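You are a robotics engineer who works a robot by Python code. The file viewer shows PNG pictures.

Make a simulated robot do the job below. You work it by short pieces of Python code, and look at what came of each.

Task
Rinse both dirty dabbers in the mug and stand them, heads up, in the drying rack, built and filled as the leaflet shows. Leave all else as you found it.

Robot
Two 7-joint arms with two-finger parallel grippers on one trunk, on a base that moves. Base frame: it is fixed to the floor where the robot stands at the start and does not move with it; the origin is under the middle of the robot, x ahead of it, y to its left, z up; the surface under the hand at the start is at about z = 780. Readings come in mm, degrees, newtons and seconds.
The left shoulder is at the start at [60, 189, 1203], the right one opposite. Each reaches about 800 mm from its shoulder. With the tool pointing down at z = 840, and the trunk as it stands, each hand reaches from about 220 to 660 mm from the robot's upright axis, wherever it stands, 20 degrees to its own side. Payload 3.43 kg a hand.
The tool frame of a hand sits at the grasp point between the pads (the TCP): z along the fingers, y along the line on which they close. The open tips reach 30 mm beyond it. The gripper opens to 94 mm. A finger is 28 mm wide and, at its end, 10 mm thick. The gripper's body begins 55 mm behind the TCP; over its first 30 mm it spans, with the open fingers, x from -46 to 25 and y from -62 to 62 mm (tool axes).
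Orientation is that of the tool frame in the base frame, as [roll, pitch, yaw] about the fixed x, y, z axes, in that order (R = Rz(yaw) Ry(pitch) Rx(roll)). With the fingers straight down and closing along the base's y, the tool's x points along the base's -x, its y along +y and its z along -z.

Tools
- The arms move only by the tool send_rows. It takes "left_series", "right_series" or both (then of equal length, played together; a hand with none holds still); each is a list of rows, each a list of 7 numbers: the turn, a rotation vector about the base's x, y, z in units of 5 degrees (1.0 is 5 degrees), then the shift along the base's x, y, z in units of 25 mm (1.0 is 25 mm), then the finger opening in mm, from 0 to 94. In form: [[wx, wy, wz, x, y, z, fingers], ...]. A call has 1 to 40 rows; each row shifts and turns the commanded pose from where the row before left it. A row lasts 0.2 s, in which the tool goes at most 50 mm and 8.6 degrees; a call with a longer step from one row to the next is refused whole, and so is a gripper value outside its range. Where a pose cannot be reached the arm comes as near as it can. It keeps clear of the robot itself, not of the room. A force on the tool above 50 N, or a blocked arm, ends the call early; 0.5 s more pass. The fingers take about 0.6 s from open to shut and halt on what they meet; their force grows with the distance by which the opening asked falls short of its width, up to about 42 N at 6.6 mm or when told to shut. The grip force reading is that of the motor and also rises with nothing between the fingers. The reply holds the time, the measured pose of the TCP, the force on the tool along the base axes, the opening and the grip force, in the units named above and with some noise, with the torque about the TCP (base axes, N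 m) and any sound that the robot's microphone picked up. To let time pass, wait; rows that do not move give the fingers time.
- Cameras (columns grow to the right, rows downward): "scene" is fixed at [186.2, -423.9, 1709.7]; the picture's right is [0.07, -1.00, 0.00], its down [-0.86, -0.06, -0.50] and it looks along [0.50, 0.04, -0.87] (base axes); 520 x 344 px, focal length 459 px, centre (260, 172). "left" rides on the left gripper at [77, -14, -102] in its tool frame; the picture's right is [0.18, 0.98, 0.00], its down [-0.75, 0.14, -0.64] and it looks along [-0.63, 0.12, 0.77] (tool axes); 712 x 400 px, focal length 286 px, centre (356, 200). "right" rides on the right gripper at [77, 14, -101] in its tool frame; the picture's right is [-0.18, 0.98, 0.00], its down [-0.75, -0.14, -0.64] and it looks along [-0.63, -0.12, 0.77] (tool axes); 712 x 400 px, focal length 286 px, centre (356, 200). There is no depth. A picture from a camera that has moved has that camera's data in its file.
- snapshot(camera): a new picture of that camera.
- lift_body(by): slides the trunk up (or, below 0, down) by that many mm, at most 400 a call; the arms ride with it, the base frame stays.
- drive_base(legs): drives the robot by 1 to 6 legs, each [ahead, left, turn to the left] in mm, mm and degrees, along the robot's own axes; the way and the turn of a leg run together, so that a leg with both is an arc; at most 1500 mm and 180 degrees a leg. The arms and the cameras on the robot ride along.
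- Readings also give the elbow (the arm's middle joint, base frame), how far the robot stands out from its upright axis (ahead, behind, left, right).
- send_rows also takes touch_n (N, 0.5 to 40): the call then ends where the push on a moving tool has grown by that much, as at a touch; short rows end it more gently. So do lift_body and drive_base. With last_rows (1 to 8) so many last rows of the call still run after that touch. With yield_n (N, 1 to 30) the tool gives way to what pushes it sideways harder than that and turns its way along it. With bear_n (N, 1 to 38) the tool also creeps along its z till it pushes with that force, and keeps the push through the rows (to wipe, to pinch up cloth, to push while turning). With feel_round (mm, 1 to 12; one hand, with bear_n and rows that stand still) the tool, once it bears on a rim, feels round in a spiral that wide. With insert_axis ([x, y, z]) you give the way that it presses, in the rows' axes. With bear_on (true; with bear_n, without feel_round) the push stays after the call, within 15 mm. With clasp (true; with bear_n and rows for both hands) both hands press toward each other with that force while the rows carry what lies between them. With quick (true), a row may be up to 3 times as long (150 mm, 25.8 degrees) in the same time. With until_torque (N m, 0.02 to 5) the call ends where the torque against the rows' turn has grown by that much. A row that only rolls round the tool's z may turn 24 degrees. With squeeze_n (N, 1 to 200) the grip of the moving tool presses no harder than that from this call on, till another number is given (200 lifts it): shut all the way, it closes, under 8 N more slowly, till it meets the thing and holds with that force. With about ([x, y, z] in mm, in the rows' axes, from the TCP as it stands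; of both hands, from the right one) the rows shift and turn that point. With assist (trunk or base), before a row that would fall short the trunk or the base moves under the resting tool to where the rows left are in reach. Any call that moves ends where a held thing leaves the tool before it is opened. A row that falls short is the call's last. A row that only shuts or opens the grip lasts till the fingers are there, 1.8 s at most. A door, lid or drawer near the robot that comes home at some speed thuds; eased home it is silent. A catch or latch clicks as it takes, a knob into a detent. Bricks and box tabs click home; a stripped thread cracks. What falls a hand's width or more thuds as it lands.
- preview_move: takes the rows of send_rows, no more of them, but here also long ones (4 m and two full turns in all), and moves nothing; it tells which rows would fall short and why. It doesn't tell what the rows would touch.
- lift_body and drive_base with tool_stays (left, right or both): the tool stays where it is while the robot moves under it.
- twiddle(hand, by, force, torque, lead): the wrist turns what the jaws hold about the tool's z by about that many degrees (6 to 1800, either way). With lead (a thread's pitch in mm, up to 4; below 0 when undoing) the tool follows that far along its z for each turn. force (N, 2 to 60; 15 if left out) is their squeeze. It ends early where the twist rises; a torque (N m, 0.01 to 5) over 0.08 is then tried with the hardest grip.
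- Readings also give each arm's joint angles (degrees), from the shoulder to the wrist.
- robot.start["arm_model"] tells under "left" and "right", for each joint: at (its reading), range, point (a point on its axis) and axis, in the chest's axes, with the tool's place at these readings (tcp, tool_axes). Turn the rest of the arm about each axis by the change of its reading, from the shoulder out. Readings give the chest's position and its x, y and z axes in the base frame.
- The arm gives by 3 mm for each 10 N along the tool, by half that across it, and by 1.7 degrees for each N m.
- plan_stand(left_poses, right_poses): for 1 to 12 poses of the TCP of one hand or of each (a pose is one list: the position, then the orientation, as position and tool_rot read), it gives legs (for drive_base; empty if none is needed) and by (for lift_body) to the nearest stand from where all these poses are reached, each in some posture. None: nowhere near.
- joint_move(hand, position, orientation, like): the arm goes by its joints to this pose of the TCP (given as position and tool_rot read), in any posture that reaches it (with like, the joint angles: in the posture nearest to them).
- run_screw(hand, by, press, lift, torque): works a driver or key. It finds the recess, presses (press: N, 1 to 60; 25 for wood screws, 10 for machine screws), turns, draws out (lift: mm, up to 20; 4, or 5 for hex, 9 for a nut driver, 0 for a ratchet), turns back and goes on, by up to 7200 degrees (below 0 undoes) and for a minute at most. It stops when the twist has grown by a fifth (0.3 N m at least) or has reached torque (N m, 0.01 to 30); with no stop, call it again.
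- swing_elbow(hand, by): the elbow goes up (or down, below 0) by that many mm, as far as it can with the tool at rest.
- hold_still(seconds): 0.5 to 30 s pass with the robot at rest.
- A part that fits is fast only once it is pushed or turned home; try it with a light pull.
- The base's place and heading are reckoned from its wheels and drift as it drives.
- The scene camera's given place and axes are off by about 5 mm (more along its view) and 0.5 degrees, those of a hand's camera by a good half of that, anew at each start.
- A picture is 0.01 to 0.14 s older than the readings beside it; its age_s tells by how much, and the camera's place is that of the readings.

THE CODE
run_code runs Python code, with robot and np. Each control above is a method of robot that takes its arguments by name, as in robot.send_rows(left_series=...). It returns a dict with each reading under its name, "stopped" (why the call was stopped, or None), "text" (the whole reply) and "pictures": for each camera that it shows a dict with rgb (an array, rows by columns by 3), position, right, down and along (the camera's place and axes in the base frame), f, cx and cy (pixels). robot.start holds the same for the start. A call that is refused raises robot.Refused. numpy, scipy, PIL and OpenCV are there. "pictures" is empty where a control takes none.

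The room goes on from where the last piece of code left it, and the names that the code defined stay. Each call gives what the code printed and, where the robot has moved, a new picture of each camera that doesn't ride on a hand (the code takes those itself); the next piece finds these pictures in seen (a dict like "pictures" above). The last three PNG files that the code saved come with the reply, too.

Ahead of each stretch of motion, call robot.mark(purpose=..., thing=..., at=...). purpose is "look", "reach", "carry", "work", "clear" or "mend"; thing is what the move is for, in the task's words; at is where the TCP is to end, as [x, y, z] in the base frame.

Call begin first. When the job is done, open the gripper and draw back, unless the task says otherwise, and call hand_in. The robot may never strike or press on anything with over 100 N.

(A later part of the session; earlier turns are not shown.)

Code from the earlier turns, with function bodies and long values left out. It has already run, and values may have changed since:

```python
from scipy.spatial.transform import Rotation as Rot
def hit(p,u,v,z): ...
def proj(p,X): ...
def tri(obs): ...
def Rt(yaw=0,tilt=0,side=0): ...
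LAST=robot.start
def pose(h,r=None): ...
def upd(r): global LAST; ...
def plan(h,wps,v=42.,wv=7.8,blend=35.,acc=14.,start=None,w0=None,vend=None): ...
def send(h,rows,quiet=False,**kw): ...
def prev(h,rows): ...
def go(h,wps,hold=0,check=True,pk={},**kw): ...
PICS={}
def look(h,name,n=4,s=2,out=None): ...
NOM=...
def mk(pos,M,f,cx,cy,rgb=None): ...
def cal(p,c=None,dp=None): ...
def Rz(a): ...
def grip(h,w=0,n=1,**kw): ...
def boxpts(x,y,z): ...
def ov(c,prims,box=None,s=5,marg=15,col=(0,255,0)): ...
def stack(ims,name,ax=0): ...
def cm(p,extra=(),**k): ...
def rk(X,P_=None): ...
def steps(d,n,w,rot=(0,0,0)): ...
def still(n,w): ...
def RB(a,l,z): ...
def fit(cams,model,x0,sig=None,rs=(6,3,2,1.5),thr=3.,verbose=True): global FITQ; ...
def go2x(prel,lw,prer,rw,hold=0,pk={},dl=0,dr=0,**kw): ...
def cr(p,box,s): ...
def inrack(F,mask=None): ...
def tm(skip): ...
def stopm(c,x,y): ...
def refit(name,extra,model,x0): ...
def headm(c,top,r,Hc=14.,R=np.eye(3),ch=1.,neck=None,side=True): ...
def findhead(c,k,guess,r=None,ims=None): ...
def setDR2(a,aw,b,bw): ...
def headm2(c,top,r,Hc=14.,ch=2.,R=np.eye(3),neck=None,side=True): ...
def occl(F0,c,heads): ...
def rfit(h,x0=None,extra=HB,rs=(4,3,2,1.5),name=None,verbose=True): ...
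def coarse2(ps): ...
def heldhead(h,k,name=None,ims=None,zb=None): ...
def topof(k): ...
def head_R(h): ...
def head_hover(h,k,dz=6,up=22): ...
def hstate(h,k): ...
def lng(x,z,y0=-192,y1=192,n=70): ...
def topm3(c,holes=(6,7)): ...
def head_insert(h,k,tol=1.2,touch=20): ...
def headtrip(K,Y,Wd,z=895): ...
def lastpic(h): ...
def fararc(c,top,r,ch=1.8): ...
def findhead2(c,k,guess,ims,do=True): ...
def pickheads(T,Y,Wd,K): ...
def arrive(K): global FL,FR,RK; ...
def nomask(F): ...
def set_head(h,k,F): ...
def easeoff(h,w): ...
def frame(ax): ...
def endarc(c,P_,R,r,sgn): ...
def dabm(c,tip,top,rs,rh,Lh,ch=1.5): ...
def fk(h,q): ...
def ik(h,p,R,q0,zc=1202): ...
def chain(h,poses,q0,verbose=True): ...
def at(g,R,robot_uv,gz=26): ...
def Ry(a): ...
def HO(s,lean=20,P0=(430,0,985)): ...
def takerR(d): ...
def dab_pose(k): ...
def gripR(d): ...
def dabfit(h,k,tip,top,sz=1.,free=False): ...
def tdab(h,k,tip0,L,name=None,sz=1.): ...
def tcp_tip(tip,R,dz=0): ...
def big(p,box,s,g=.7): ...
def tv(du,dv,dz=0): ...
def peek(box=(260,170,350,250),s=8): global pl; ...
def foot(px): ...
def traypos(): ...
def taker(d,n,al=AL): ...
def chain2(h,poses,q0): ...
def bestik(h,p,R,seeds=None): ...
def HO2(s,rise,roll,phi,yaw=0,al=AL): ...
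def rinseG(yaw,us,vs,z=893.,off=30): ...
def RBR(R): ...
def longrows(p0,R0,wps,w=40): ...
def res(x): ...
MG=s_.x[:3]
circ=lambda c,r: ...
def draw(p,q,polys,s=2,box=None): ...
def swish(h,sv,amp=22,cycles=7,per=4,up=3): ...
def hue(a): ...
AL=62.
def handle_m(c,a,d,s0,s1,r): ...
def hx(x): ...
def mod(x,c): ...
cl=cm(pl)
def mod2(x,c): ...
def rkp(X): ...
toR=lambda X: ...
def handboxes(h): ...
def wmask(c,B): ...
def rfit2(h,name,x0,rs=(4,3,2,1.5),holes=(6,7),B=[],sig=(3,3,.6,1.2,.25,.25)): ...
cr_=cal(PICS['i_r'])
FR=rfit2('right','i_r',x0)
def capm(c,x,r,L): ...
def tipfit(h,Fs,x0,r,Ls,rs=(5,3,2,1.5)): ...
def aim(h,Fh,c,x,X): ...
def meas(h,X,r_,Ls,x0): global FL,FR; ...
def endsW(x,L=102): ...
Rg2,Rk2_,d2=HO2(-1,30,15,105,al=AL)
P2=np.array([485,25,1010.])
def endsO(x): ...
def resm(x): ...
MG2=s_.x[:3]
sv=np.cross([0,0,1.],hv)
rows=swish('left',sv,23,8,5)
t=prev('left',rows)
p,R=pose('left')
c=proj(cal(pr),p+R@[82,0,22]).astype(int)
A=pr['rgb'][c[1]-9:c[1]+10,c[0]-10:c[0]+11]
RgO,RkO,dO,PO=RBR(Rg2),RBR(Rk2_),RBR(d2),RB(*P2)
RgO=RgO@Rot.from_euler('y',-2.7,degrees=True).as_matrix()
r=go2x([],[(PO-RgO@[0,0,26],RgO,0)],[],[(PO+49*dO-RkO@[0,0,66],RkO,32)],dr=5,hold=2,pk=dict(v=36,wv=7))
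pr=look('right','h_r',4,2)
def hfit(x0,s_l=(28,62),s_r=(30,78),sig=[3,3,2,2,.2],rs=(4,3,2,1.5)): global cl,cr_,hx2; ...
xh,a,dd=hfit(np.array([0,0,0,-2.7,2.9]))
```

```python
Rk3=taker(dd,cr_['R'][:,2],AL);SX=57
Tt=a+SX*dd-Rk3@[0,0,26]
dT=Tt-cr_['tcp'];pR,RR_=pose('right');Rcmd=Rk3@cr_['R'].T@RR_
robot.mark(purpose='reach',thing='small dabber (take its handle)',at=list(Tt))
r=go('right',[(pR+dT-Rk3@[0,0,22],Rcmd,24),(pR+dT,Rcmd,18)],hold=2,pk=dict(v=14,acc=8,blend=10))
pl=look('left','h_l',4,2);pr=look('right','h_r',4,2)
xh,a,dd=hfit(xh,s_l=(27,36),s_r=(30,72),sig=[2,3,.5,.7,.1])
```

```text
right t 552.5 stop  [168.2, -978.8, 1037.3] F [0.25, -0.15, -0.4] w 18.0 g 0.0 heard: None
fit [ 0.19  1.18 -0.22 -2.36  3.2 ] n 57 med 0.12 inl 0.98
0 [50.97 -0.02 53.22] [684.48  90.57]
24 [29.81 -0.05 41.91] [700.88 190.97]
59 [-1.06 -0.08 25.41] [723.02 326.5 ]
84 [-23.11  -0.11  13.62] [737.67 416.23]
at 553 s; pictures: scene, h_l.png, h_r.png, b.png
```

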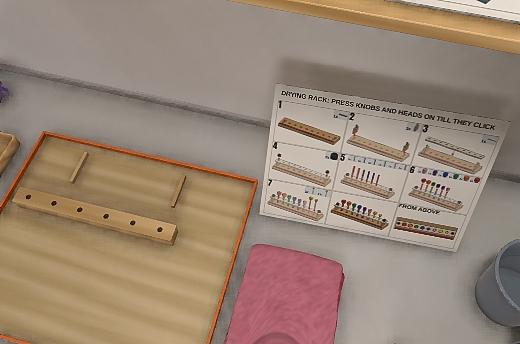

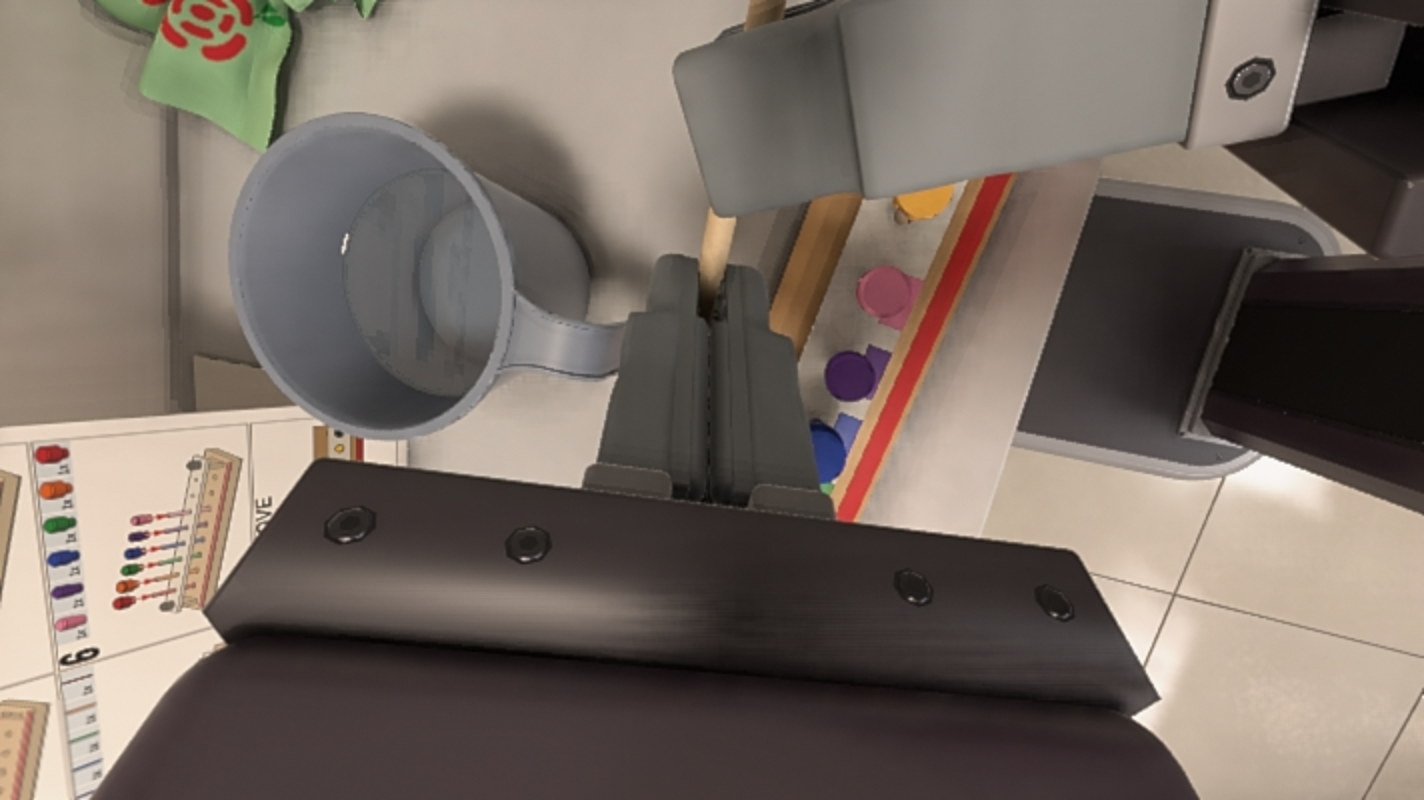

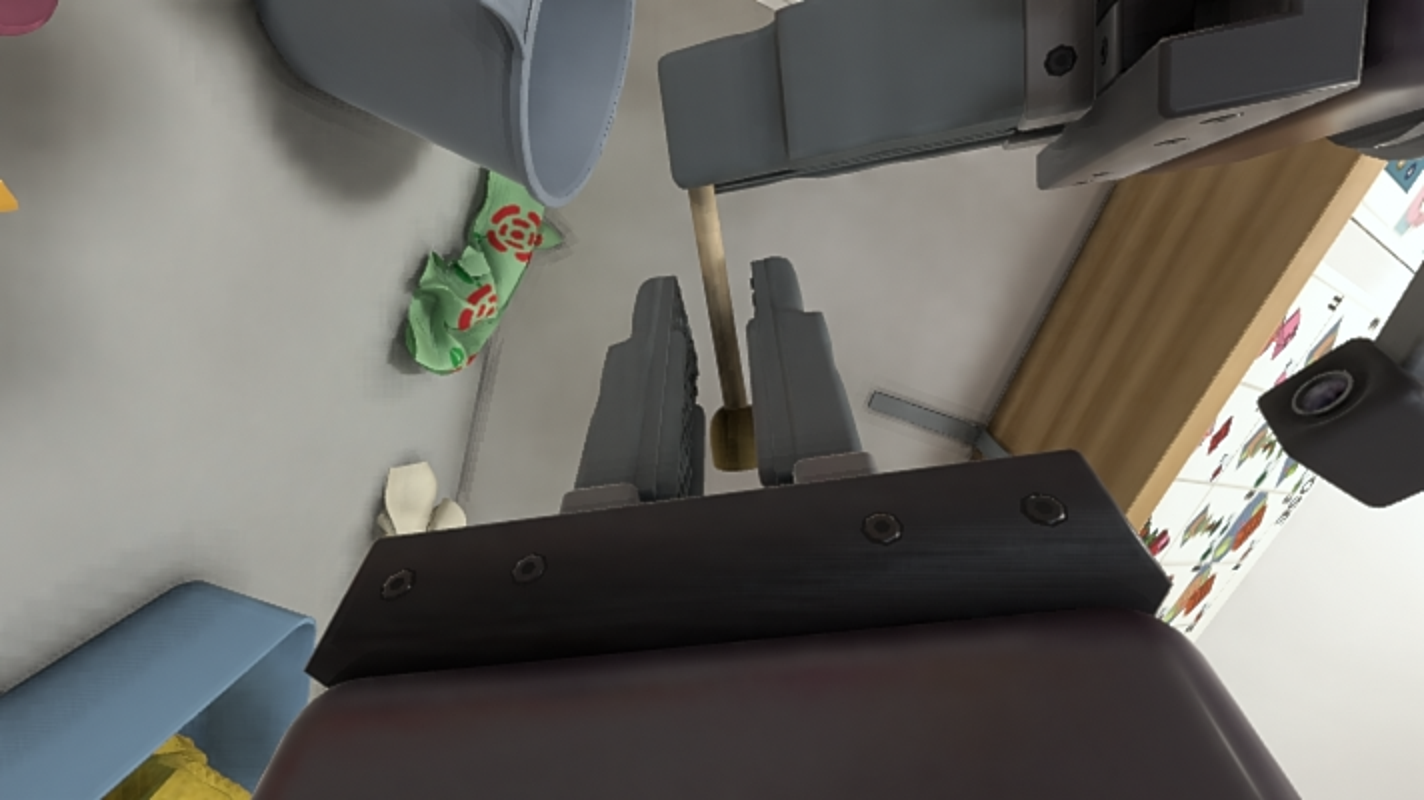

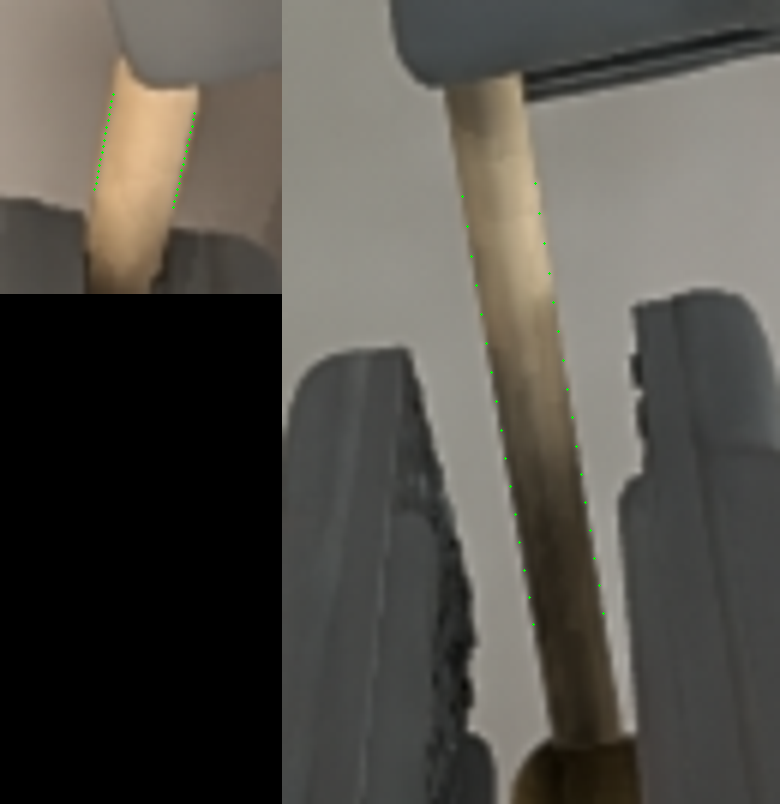

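```python
r=grip('right',0,2);print(LAST['left_wrist_force'])
pl=look('left','h_l',4,2,'x.png')
x0=FR['x'][:4].copy();x0[:2]+=(MG2-MG)[:2]-[-2.3,0];x0[3]=801
c=cal(pl);print('hole from earlier picture',hit(c,937/2,135/2,839)-rk([0,-140,38],x0))
x0[:2]+=(hit(c,937/2,135/2,839)-rk([0,-140,38],x0))[:2]
FL=rfit2('left','h_l',x0,rs=(6,4,3,2,1.5))
stack([ov(FL['c'],FL['pr'],box=(370,60,520,270),s=4)],'a.png')
RK=FL['x'][:4].copy();RK[3]=801;yawk=RK[2]
q=inrack(FL);print('cam in rack',q['position'],'D1 head',[hit(q,*np.array(px)/2,90).round() for px in((925,190),(933,163),(953,188),(896,195),(925,219))])
Rins=Rt(yawk,AL);TIPR=np.array([52.5,0,54.])
hov=rk([0,-140,38+14])-Rins@TIPR
x_,y_,hd=LAST['robot x, y, heading'];qL=LAST['left_joint angles'];qR=LAST['right_joint angles']
pL,RL=pose('left')
for ro in(15,5):
    Ro=Rz(yawk+8)@Ry(-ro)@Rt(90,-30);camp=rk([135,-55,38+280]);To=camp-Ro@[77,-14,-102]
    cc=mk(camp,Ro@NOM['left'][1],286.2,356,200,None);print(ro,toR(To),toR(pL),proj(cc,rk([0,-140,38])).round(),chain2('left',[('o',toR(To),Rz(-hd)@Ro)],qL))
```

```text
right t 553.3 stop  [168.1, -979.6, 1035.5] F [-0.02, 0.01, 0.83] w 4.8 g 41.6 heard: None
[0.4, 0.4, -0.7]
hole from earlier picture [2.32 5.55 0.  ]
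fit [ 175.83 -882.92  -24.36  801.85   -0.1     0.8 ] n 145 med 0.18 inl 0.92
cam in rack [ 23.76 -53.61 354.09] D1 head [array([   0., -105.,   90.]), array([   1., -115.,   90.]), array([ -10., -109.,   90.]), array([ 11., -99.,  90.]), array([ -4., -94.,  90.])]
15 [583.49   6.82 992.86] [ 479.88   36.18 1032.7 ] [590. 111.] [('o', array([-9., 55.,  5., 79., 54., 35., 49.]), np.float64(0.0), 20, 20)]
5 [561.31   7.58 991.43] [ 479.88   36.18 1032.7 ] [517. 108.] [('o', array([-9., 57.,  1., 78., 45., 44., 62.]), np.float64(0.0), 11, 11)]
at 553 s; pictures: scene, x.png, a.png
```

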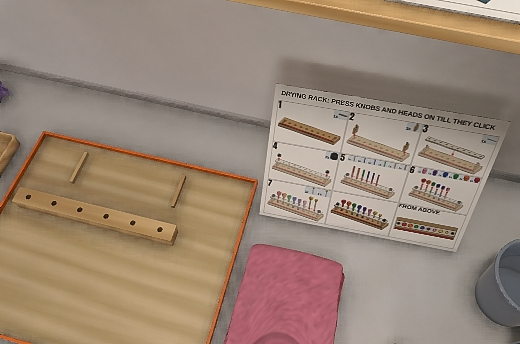

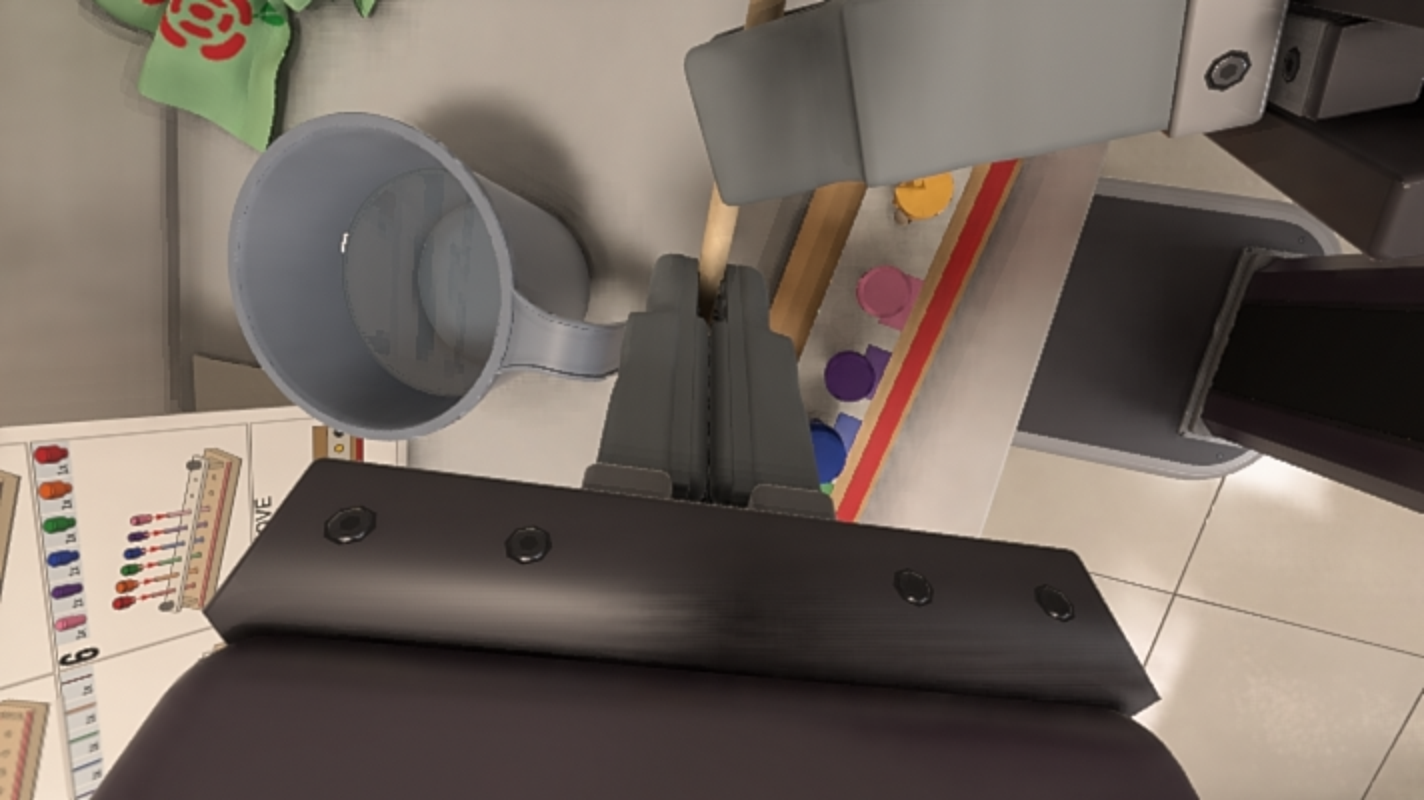

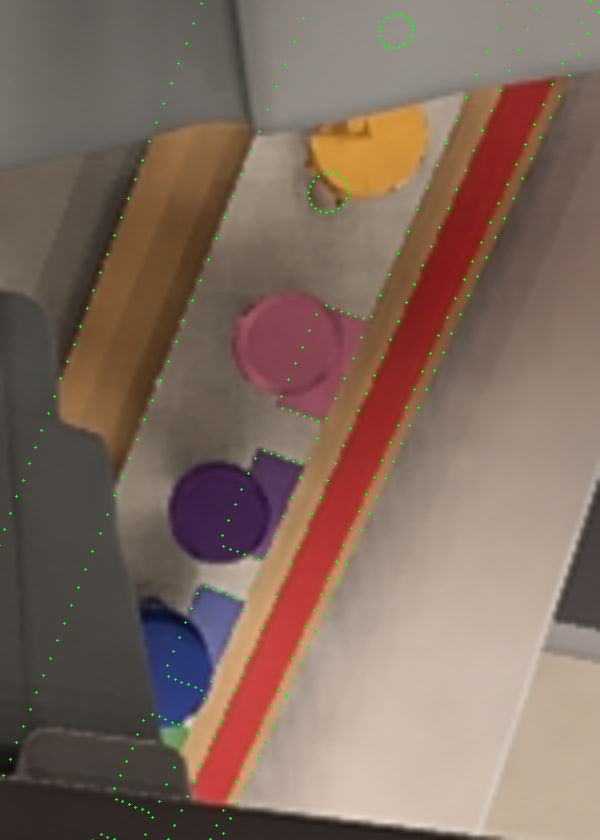

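```python
Ro=Rz(yawk+8)@Ry(-12)@Rt(90,-30);camp=rk([135,-45,38+290]);To=camp-Ro@[77,-14,-102]
lw=[(pL-32*RL[:,0]-14*RL[:,2],RL,28),(To,Ro,28)]
rw=[(hov+[0,0,62],Rins,0),(hov,Rins,0)]
robot.mark(purpose='carry',thing='small dabber to its hole in the rack',at=list(hov))
r=go2x(still(2,26),lw,[],rw,dr=6,hold=2,pk=dict(v=32,wv=7))
print(LAST['left_joint angles'],LAST['right_joint angles'])
pl=look('left','i_l',6,2);pr=look('right','i_r',6,2)
```

```text
left t 558.7 stop  [296.5, -968.4, 1001.7] F [-0.04, 0.04, -0.12] w 28.4 g 0.0 heard: None
right t 558.7 stop  [98.6, -998.1, 924.1] F [-0.04, 0.06, 0.02] w 4.8 g 42.4 heard: None
[-7.9, 52.7, 6.3, 78.9, 50.7, 38.3, 53.2] [-45.7, 30.6, 64.1, 95.8, 51.9, -68.5, 9.1]
at 559 s; pictures: scene, i_l.png, i_r.png
```

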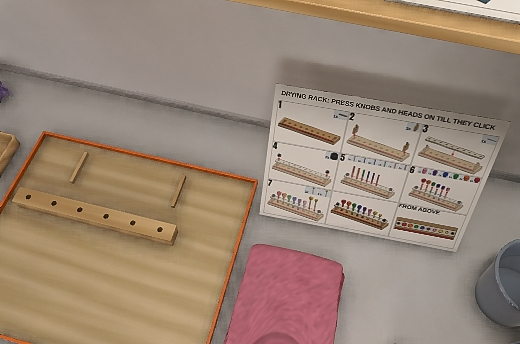

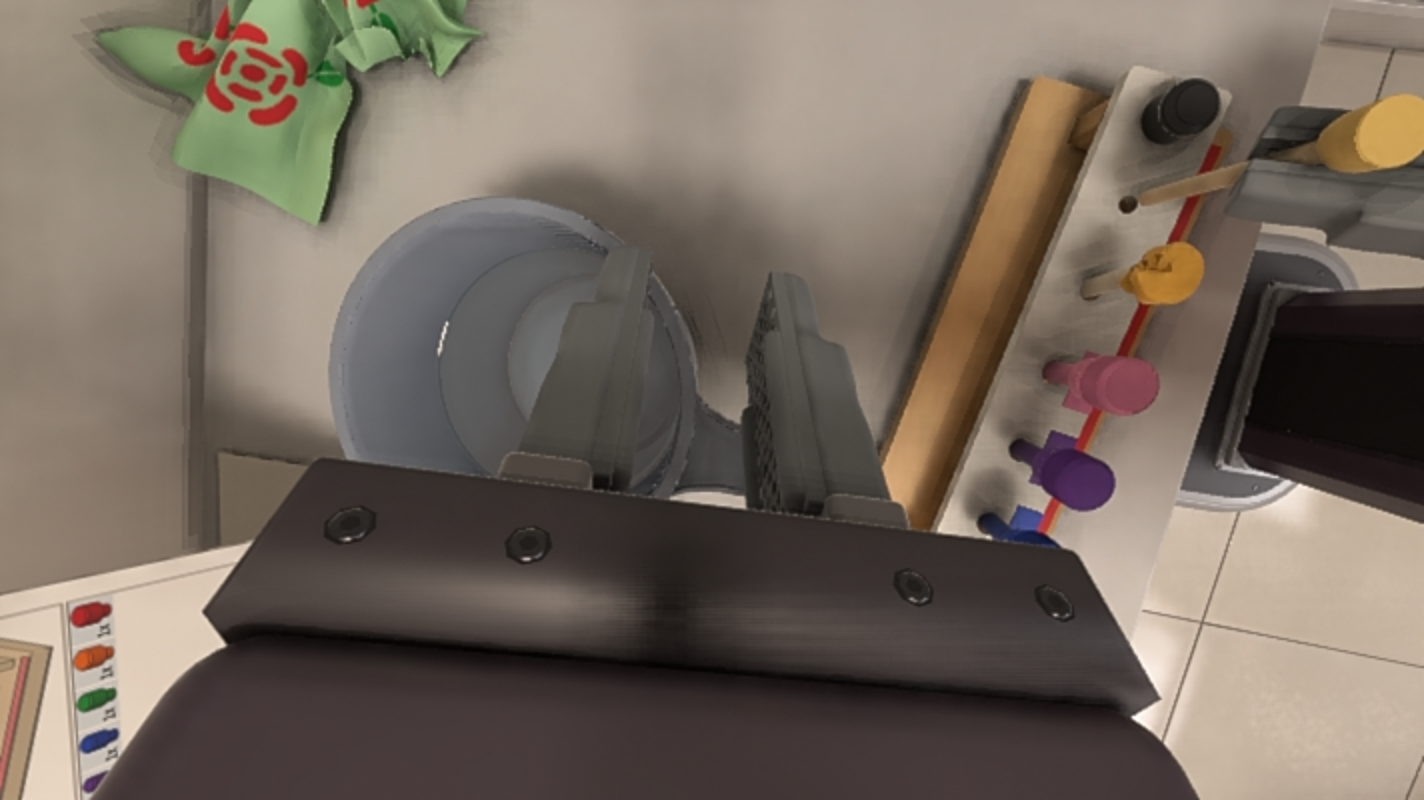

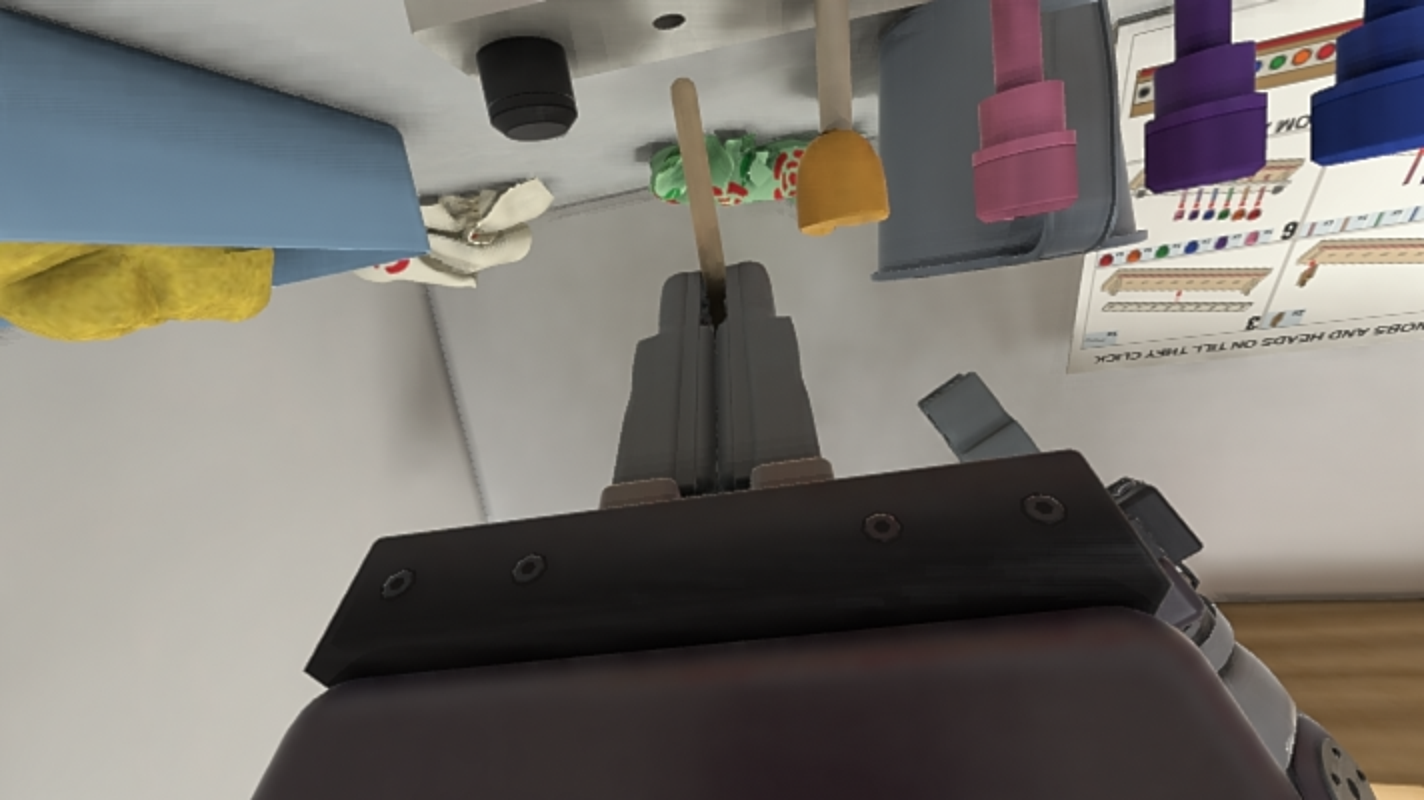

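```python
def Bdab(F_): return [boxpts((-5,5),(-145,-135),(44,115))@F_['R'].T+F_['t'],boxpts((-5,5),(-106,-95),(36,72))@F_['R'].T+F_['t'],boxpts((-13,13),(-118,-90),(66,95))@F_['R'].T+F_['t']]
FL=rfit2('left','i_l',RK,rs=(5,4,3,2,1.5),holes=(7,),B=Bdab(FL))
c=cal(PICS['i_r']);x0=RK.copy();print(proj(c,rk([0,-140,38],x0))*2)
FR=rfit2('right','i_r',x0,rs=(6,4,3,2,1.5),holes=(7,),B=Bdab(FL),sig=(2,2,.4,1.2,.2,.2))
stack([ov(FL['c'],FL['pr'],box=(470,20,712,200),s=5),ov(FR['c'],FR['pr'],box=(190,0,490,60),s=4)],'a.png')
X,e=tri([(inrack(FR),682/2,85/2),(inrack(FL),1146/2,198/2)]);print(X,e)
xt,cs=tipfit('right',dict(left=FL,right=FR),np.r_[X-[0,0,2],0,0],3.1,dict(left=34,right=40),rs=(3,2,1.5))
```

```text
fit [ 175.33 -883.41  -24.4   801.09   -0.18    0.79] n 150 med 0.18 inl 0.98
[665.15  21.53]
fit [ 176.94 -882.41  -24.45  801.34    0.11   -0.09] n 38 med 0.09 inl 1.0
[   0.94 -139.72   52.14] [array([-0.6,  0.4]), array([-0.2,  0.4])]
fit [   1.44 -139.43   50.33   -0.77   -0.77] n 82 med 0.2 inl 0.84
tip in tool [53.29 -0.51 55.87] axis [-0.88  0.01 -0.48]
at 559 s; pictures: a.png, b.png
```

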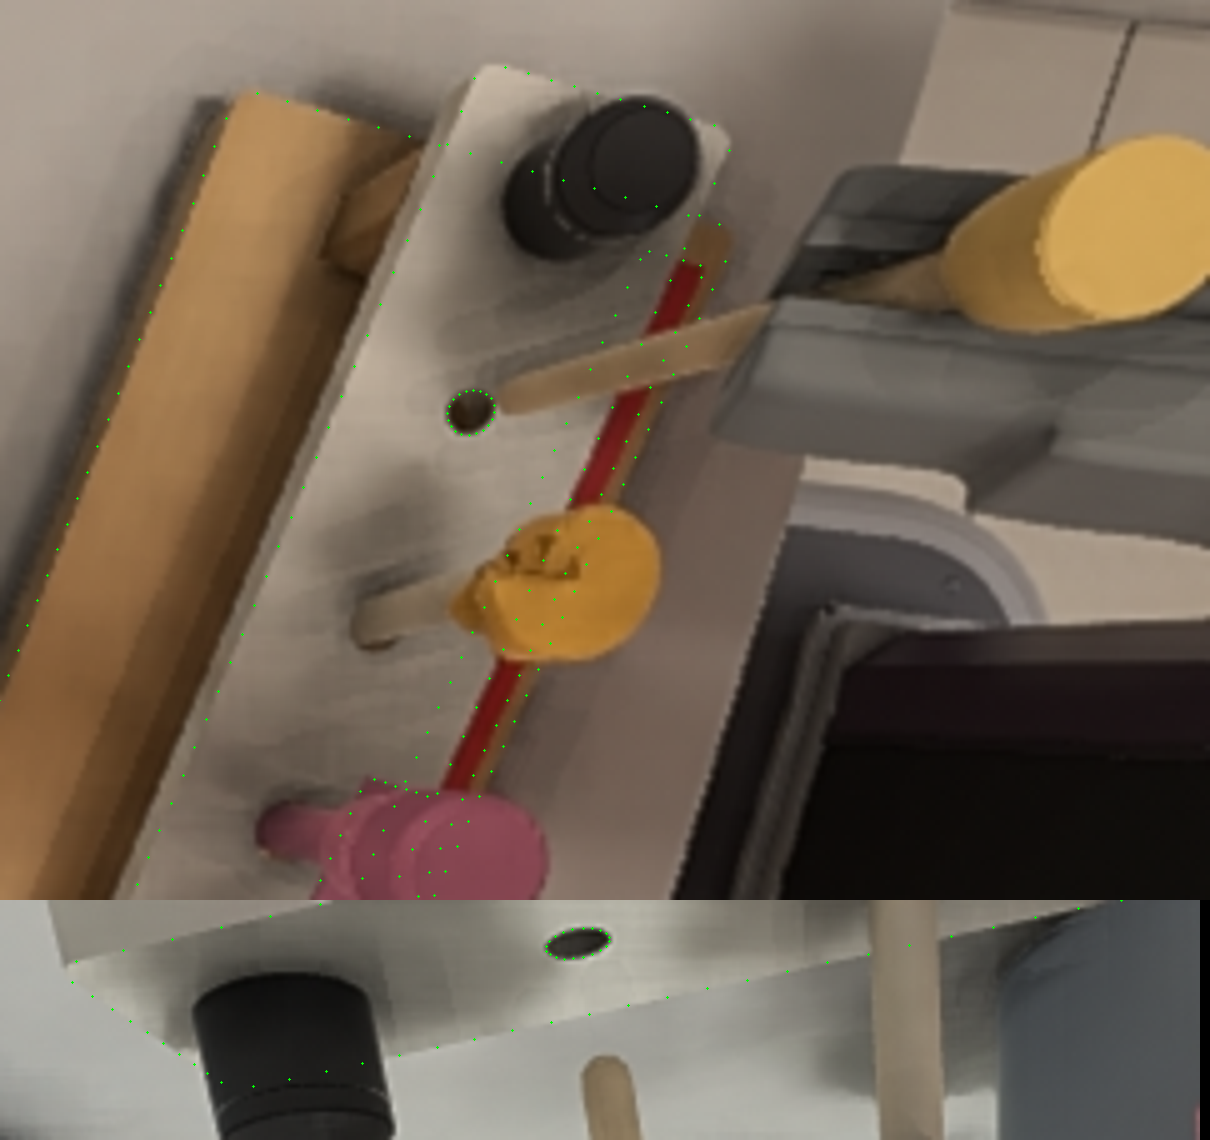

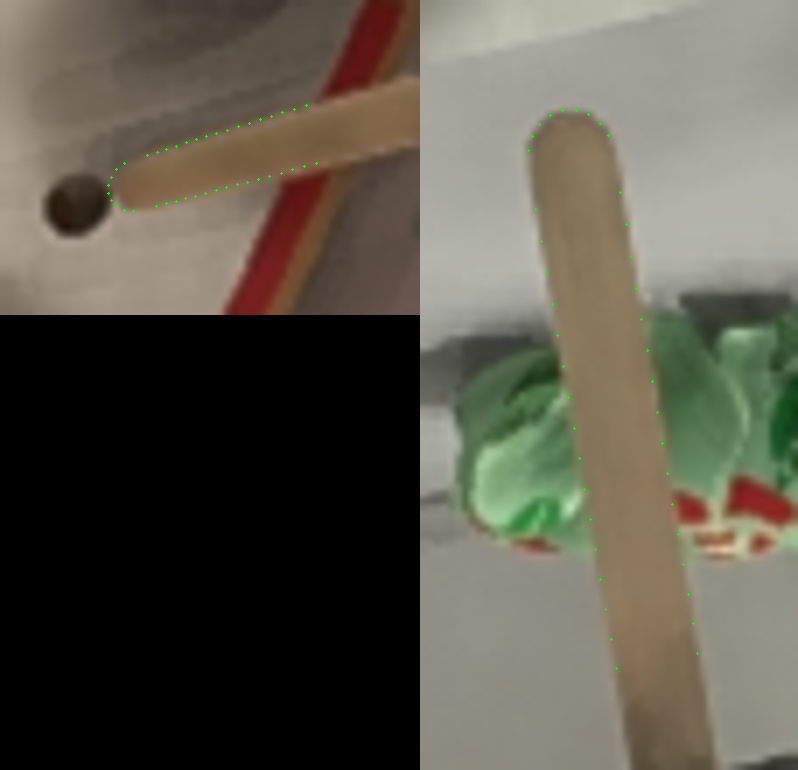

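```python
xt2=xt.copy();xt2[3:]*=0.8
dp,rv=aim('right',FR,cs['right'],xt2,[0,-140,40.]);print(dp,rv)
robot.mark(purpose='carry',thing='small dabber into its hole in the rack',at=list(pose('right')[0]+dp-[0,0,46]))
r=send('right',steps(dp,3,0,rv)+still(2,0))
look('right','i_r',6,2,'y.png');look('left','i_l',6,2,'x.png')
FL=rfit2('left','i_l',FL['x'],holes=(),B=Bdab(FL)) if False else dict(FL,c=dict(FL['c'],rgb=PICS['i_l']['rgb']))
FR=rfit2('right','i_r',FR['x'],rs=(5,3,2,1.5),holes=(7,),B=Bdab(FR),sig=(2,2,.4,1.2,.2,.2))
xt,cs=tipfit('right',dict(left=FL,right=FR),np.array([0,-140,40.,0,0]),3.1,dict(left=34,right=40),rs=(3,2,1.5))
```

```text
[ -1.14  -0.96 -10.07] [0.81 0.31 0.01]
right t 559.7 stop  [95.8, -1000.8, 915.2] F [-0.01, -0.05, -0.26] w 4.8 g 42.3 heard: None
fit [ 176.43 -881.72  -24.54  801.35    0.12   -0.11] n 57 med 0.08 inl 0.98
fit [  -0.15 -140.04   40.32    0.17   -0.59] n 81 med 0.17 inl 0.9
tip in tool [53.3  -0.48 56.05] axis [-0.87  0.01 -0.48]
at 560 s; pictures: scene, y.png, x.png, b.png
```

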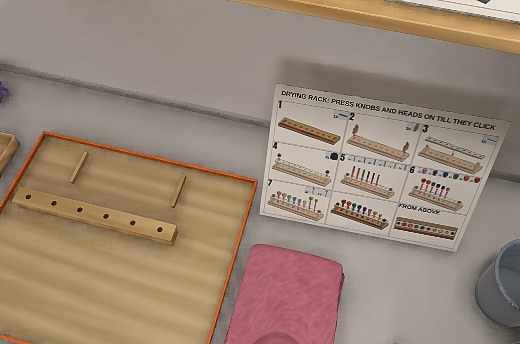

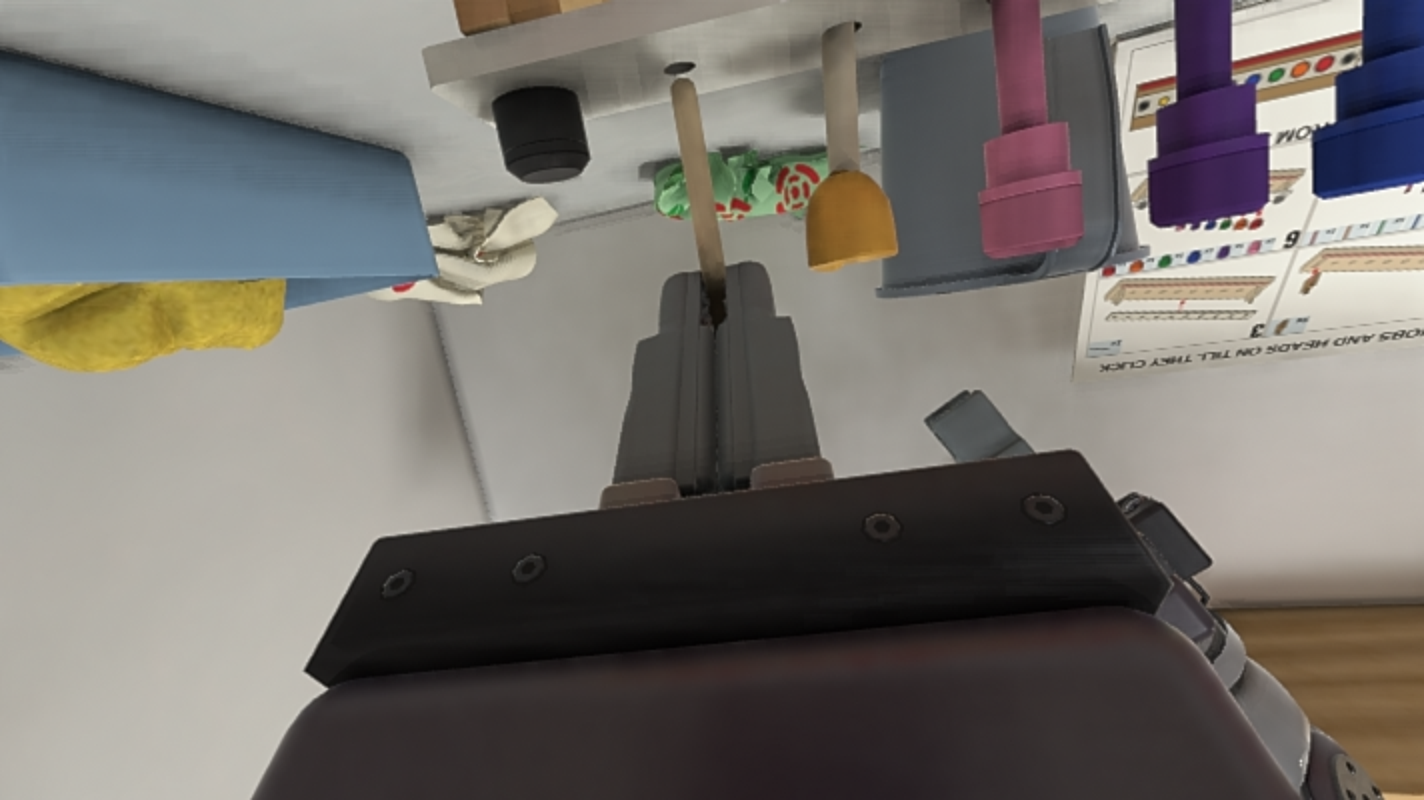

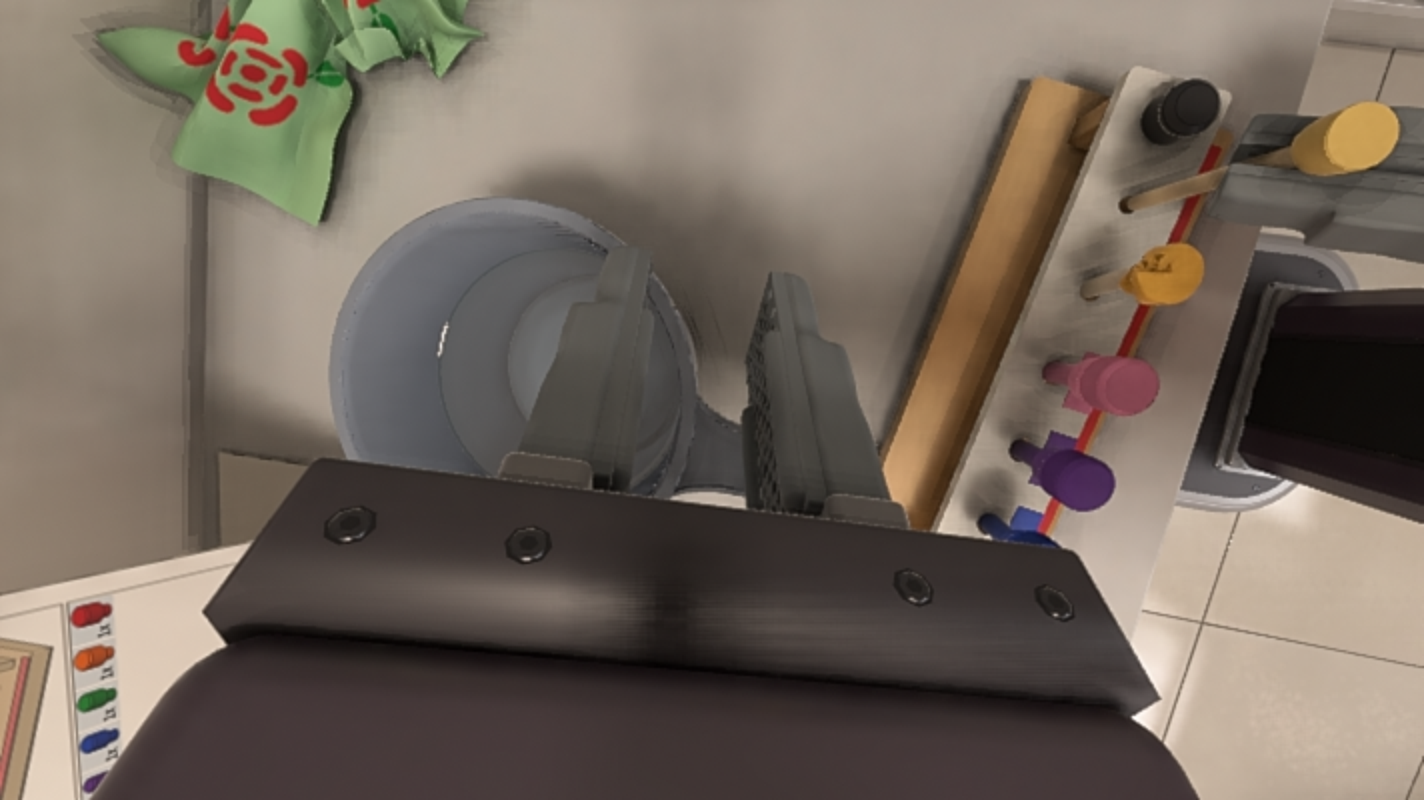

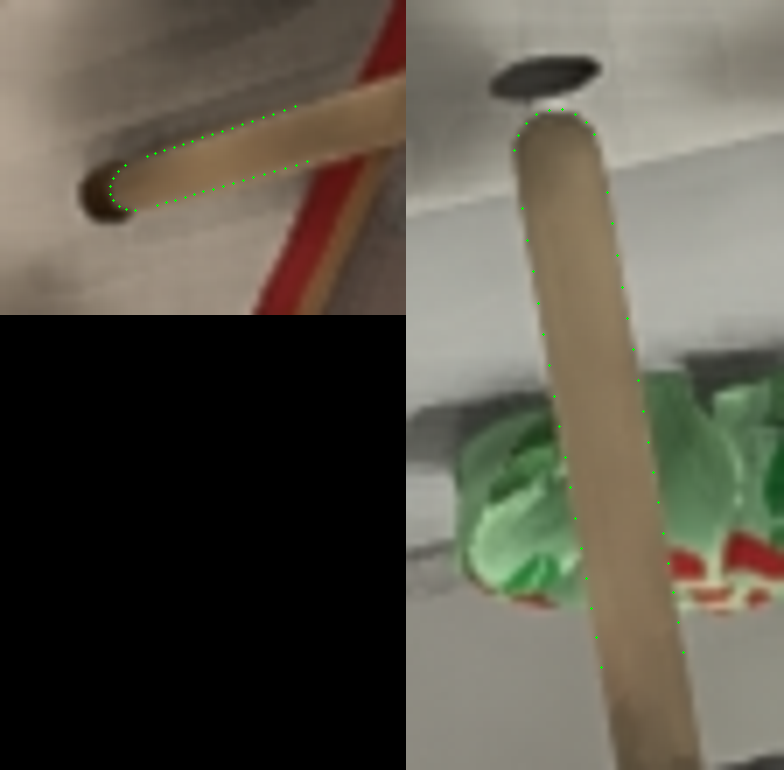

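```python
r=send('right',steps(FR['R']@[0.4,0.1,-46.5],12,0),touch_n=3)
pl=look('left','i_l',4,2);pr=look('right','i_r',4,2)
```

```text
right t 562.5 stop  [95.8, -1000.5, 868.2] F [-0.3, -0.2, -0.2] w 4.8 g 42.1 heard: None
at 563 s; pictures: scene, i_l.png, i_r.png
```

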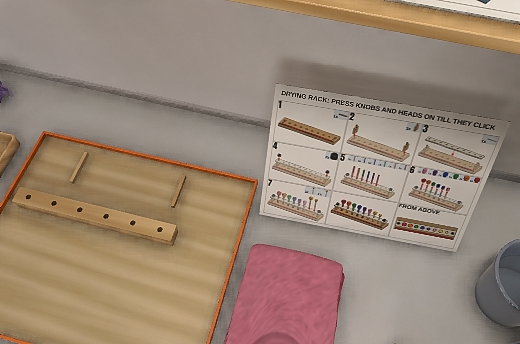

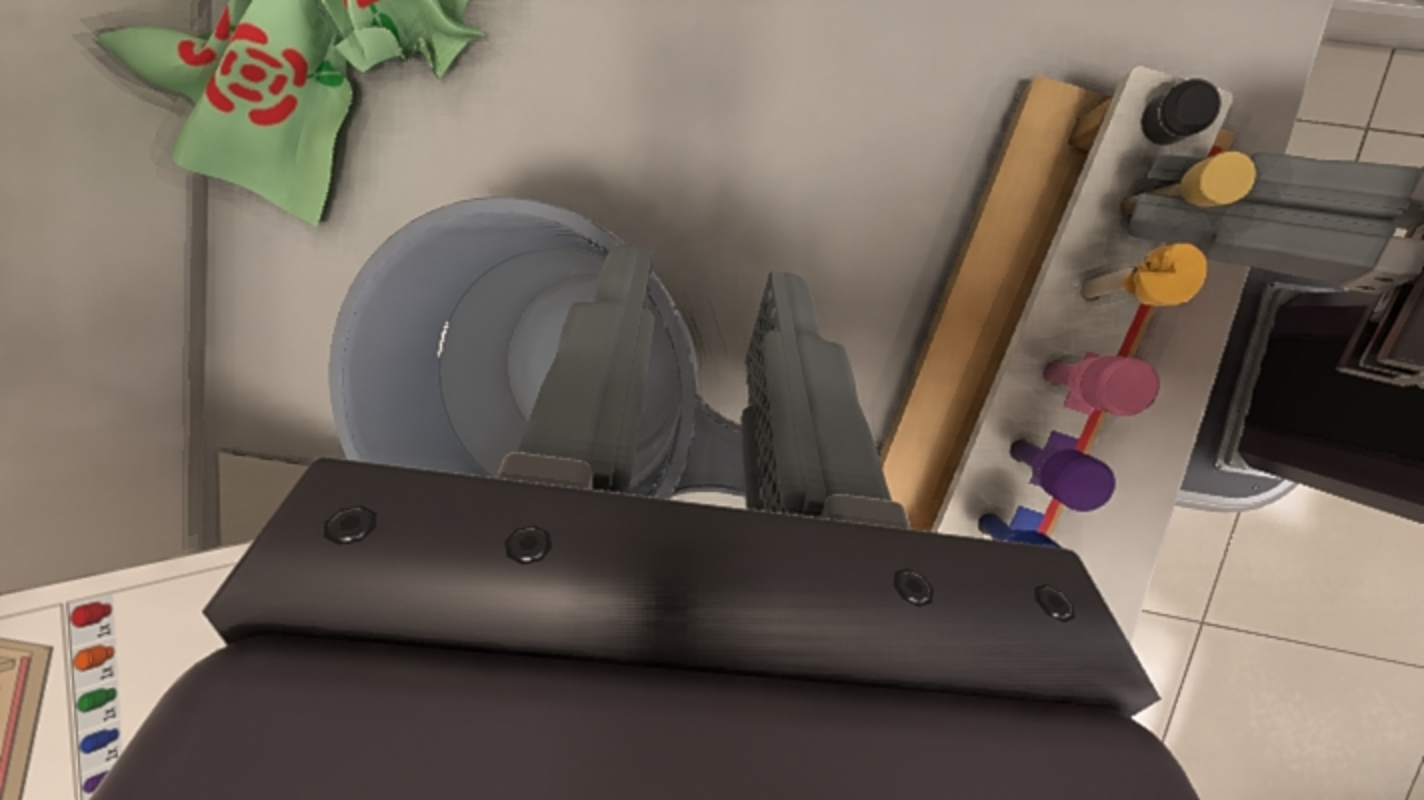

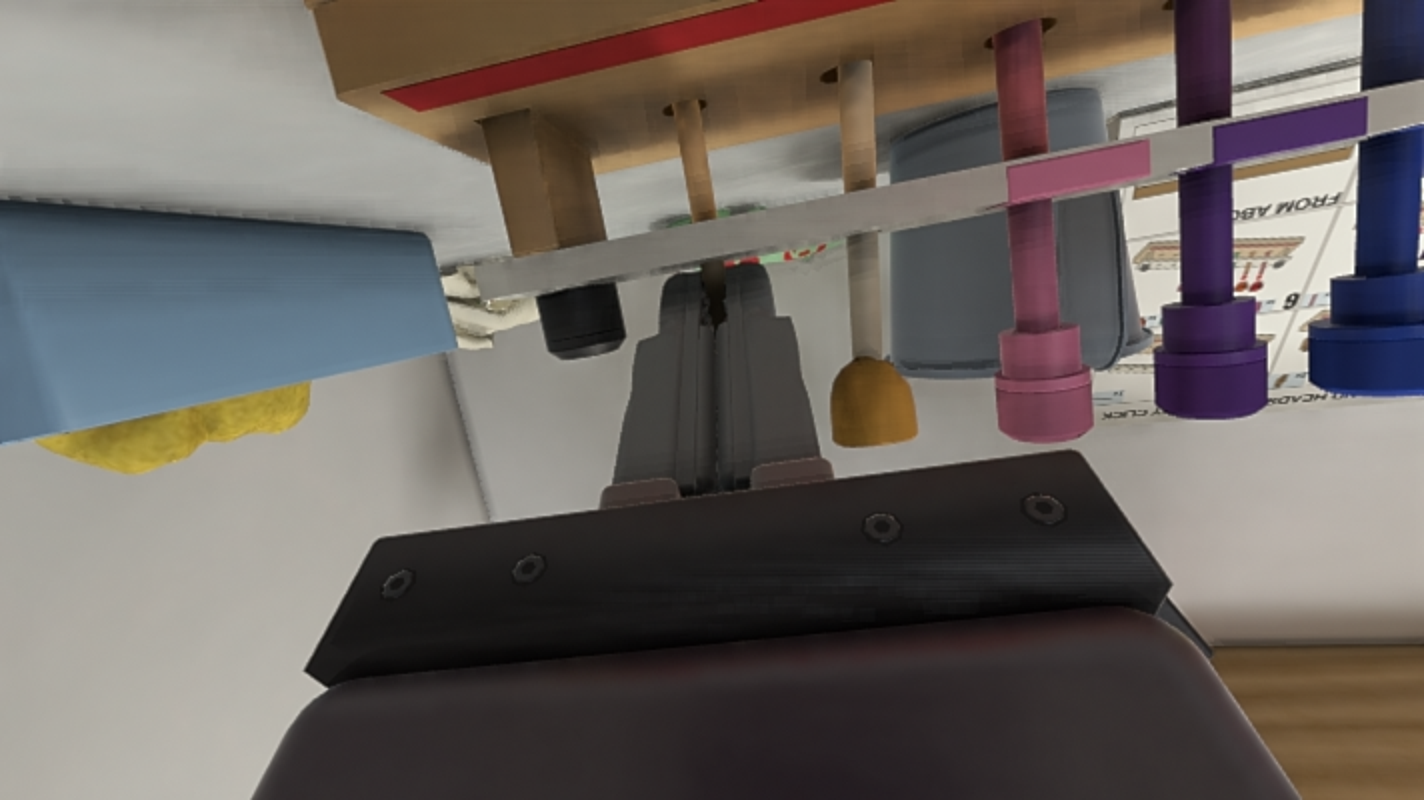

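```python
back=-FR['R'][:,0]
rows=still(2,13)+steps(8*back,1,13)+steps(16*back,1,13)+steps(20*back+[0,0,4],1,14)+steps(12*back+[0,0,8],1,24)+still(1,30)
t=prev('right',rows);print(t);assert 'every row' in t
robot.mark(purpose='clear',thing='small dabber',at=list(pose('right')[0]+56*back+[0,0,12]))
r=send('right',rows)
pl=look('left','i_l',4,2);pr=look('right','i_r',4,2)
stack([cr(pr,(220,0,712,260),3)[::-1,::-1]],'a.png')
```

```text
right hand would fall short: row 5, 6 (row 5: the arm would meet the robot's body; short by 17.0 mm and 0.0 degrees; the last pose is in reach with the trunk moved by -200.0 mm; with assist the robot looks for a place from which the rows are in reach)
Traceback (most recent call last):
  File "code192", line 4, in <module>
    t=prev('right',rows);print(t);assert 'every row' in t
                                         ^^^^^^^^^^^^^^^^
AssertionError
at 563 s; pictures: scene
```

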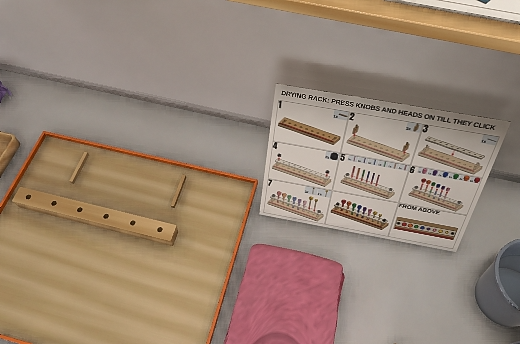

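```python
rows=still(2,13)+steps(8*back,1,13)+steps(11*back+[0,0,2],1,13)+steps(4*back+[0,0,10],1,13)+still(1,13)
t=prev('right',rows);print(t);assert 'every row' in t
robot.mark(purpose='clear',thing='small dabber',at=list(pose('right')[0]+23*back+[0,0,12]))
r=send('right',rows)
pl=look('left','i_l',4,2);pr=look('right','i_r',4,2)
```

```text
every row is in reach
right t 564.3 stop  [74.3, -990.2, 879.4] F [-0.1, 0.1, -0.9] w 12.8 g 0.1 heard: None
at 565 s; pictures: scene, i_l.png, i_r.png
```

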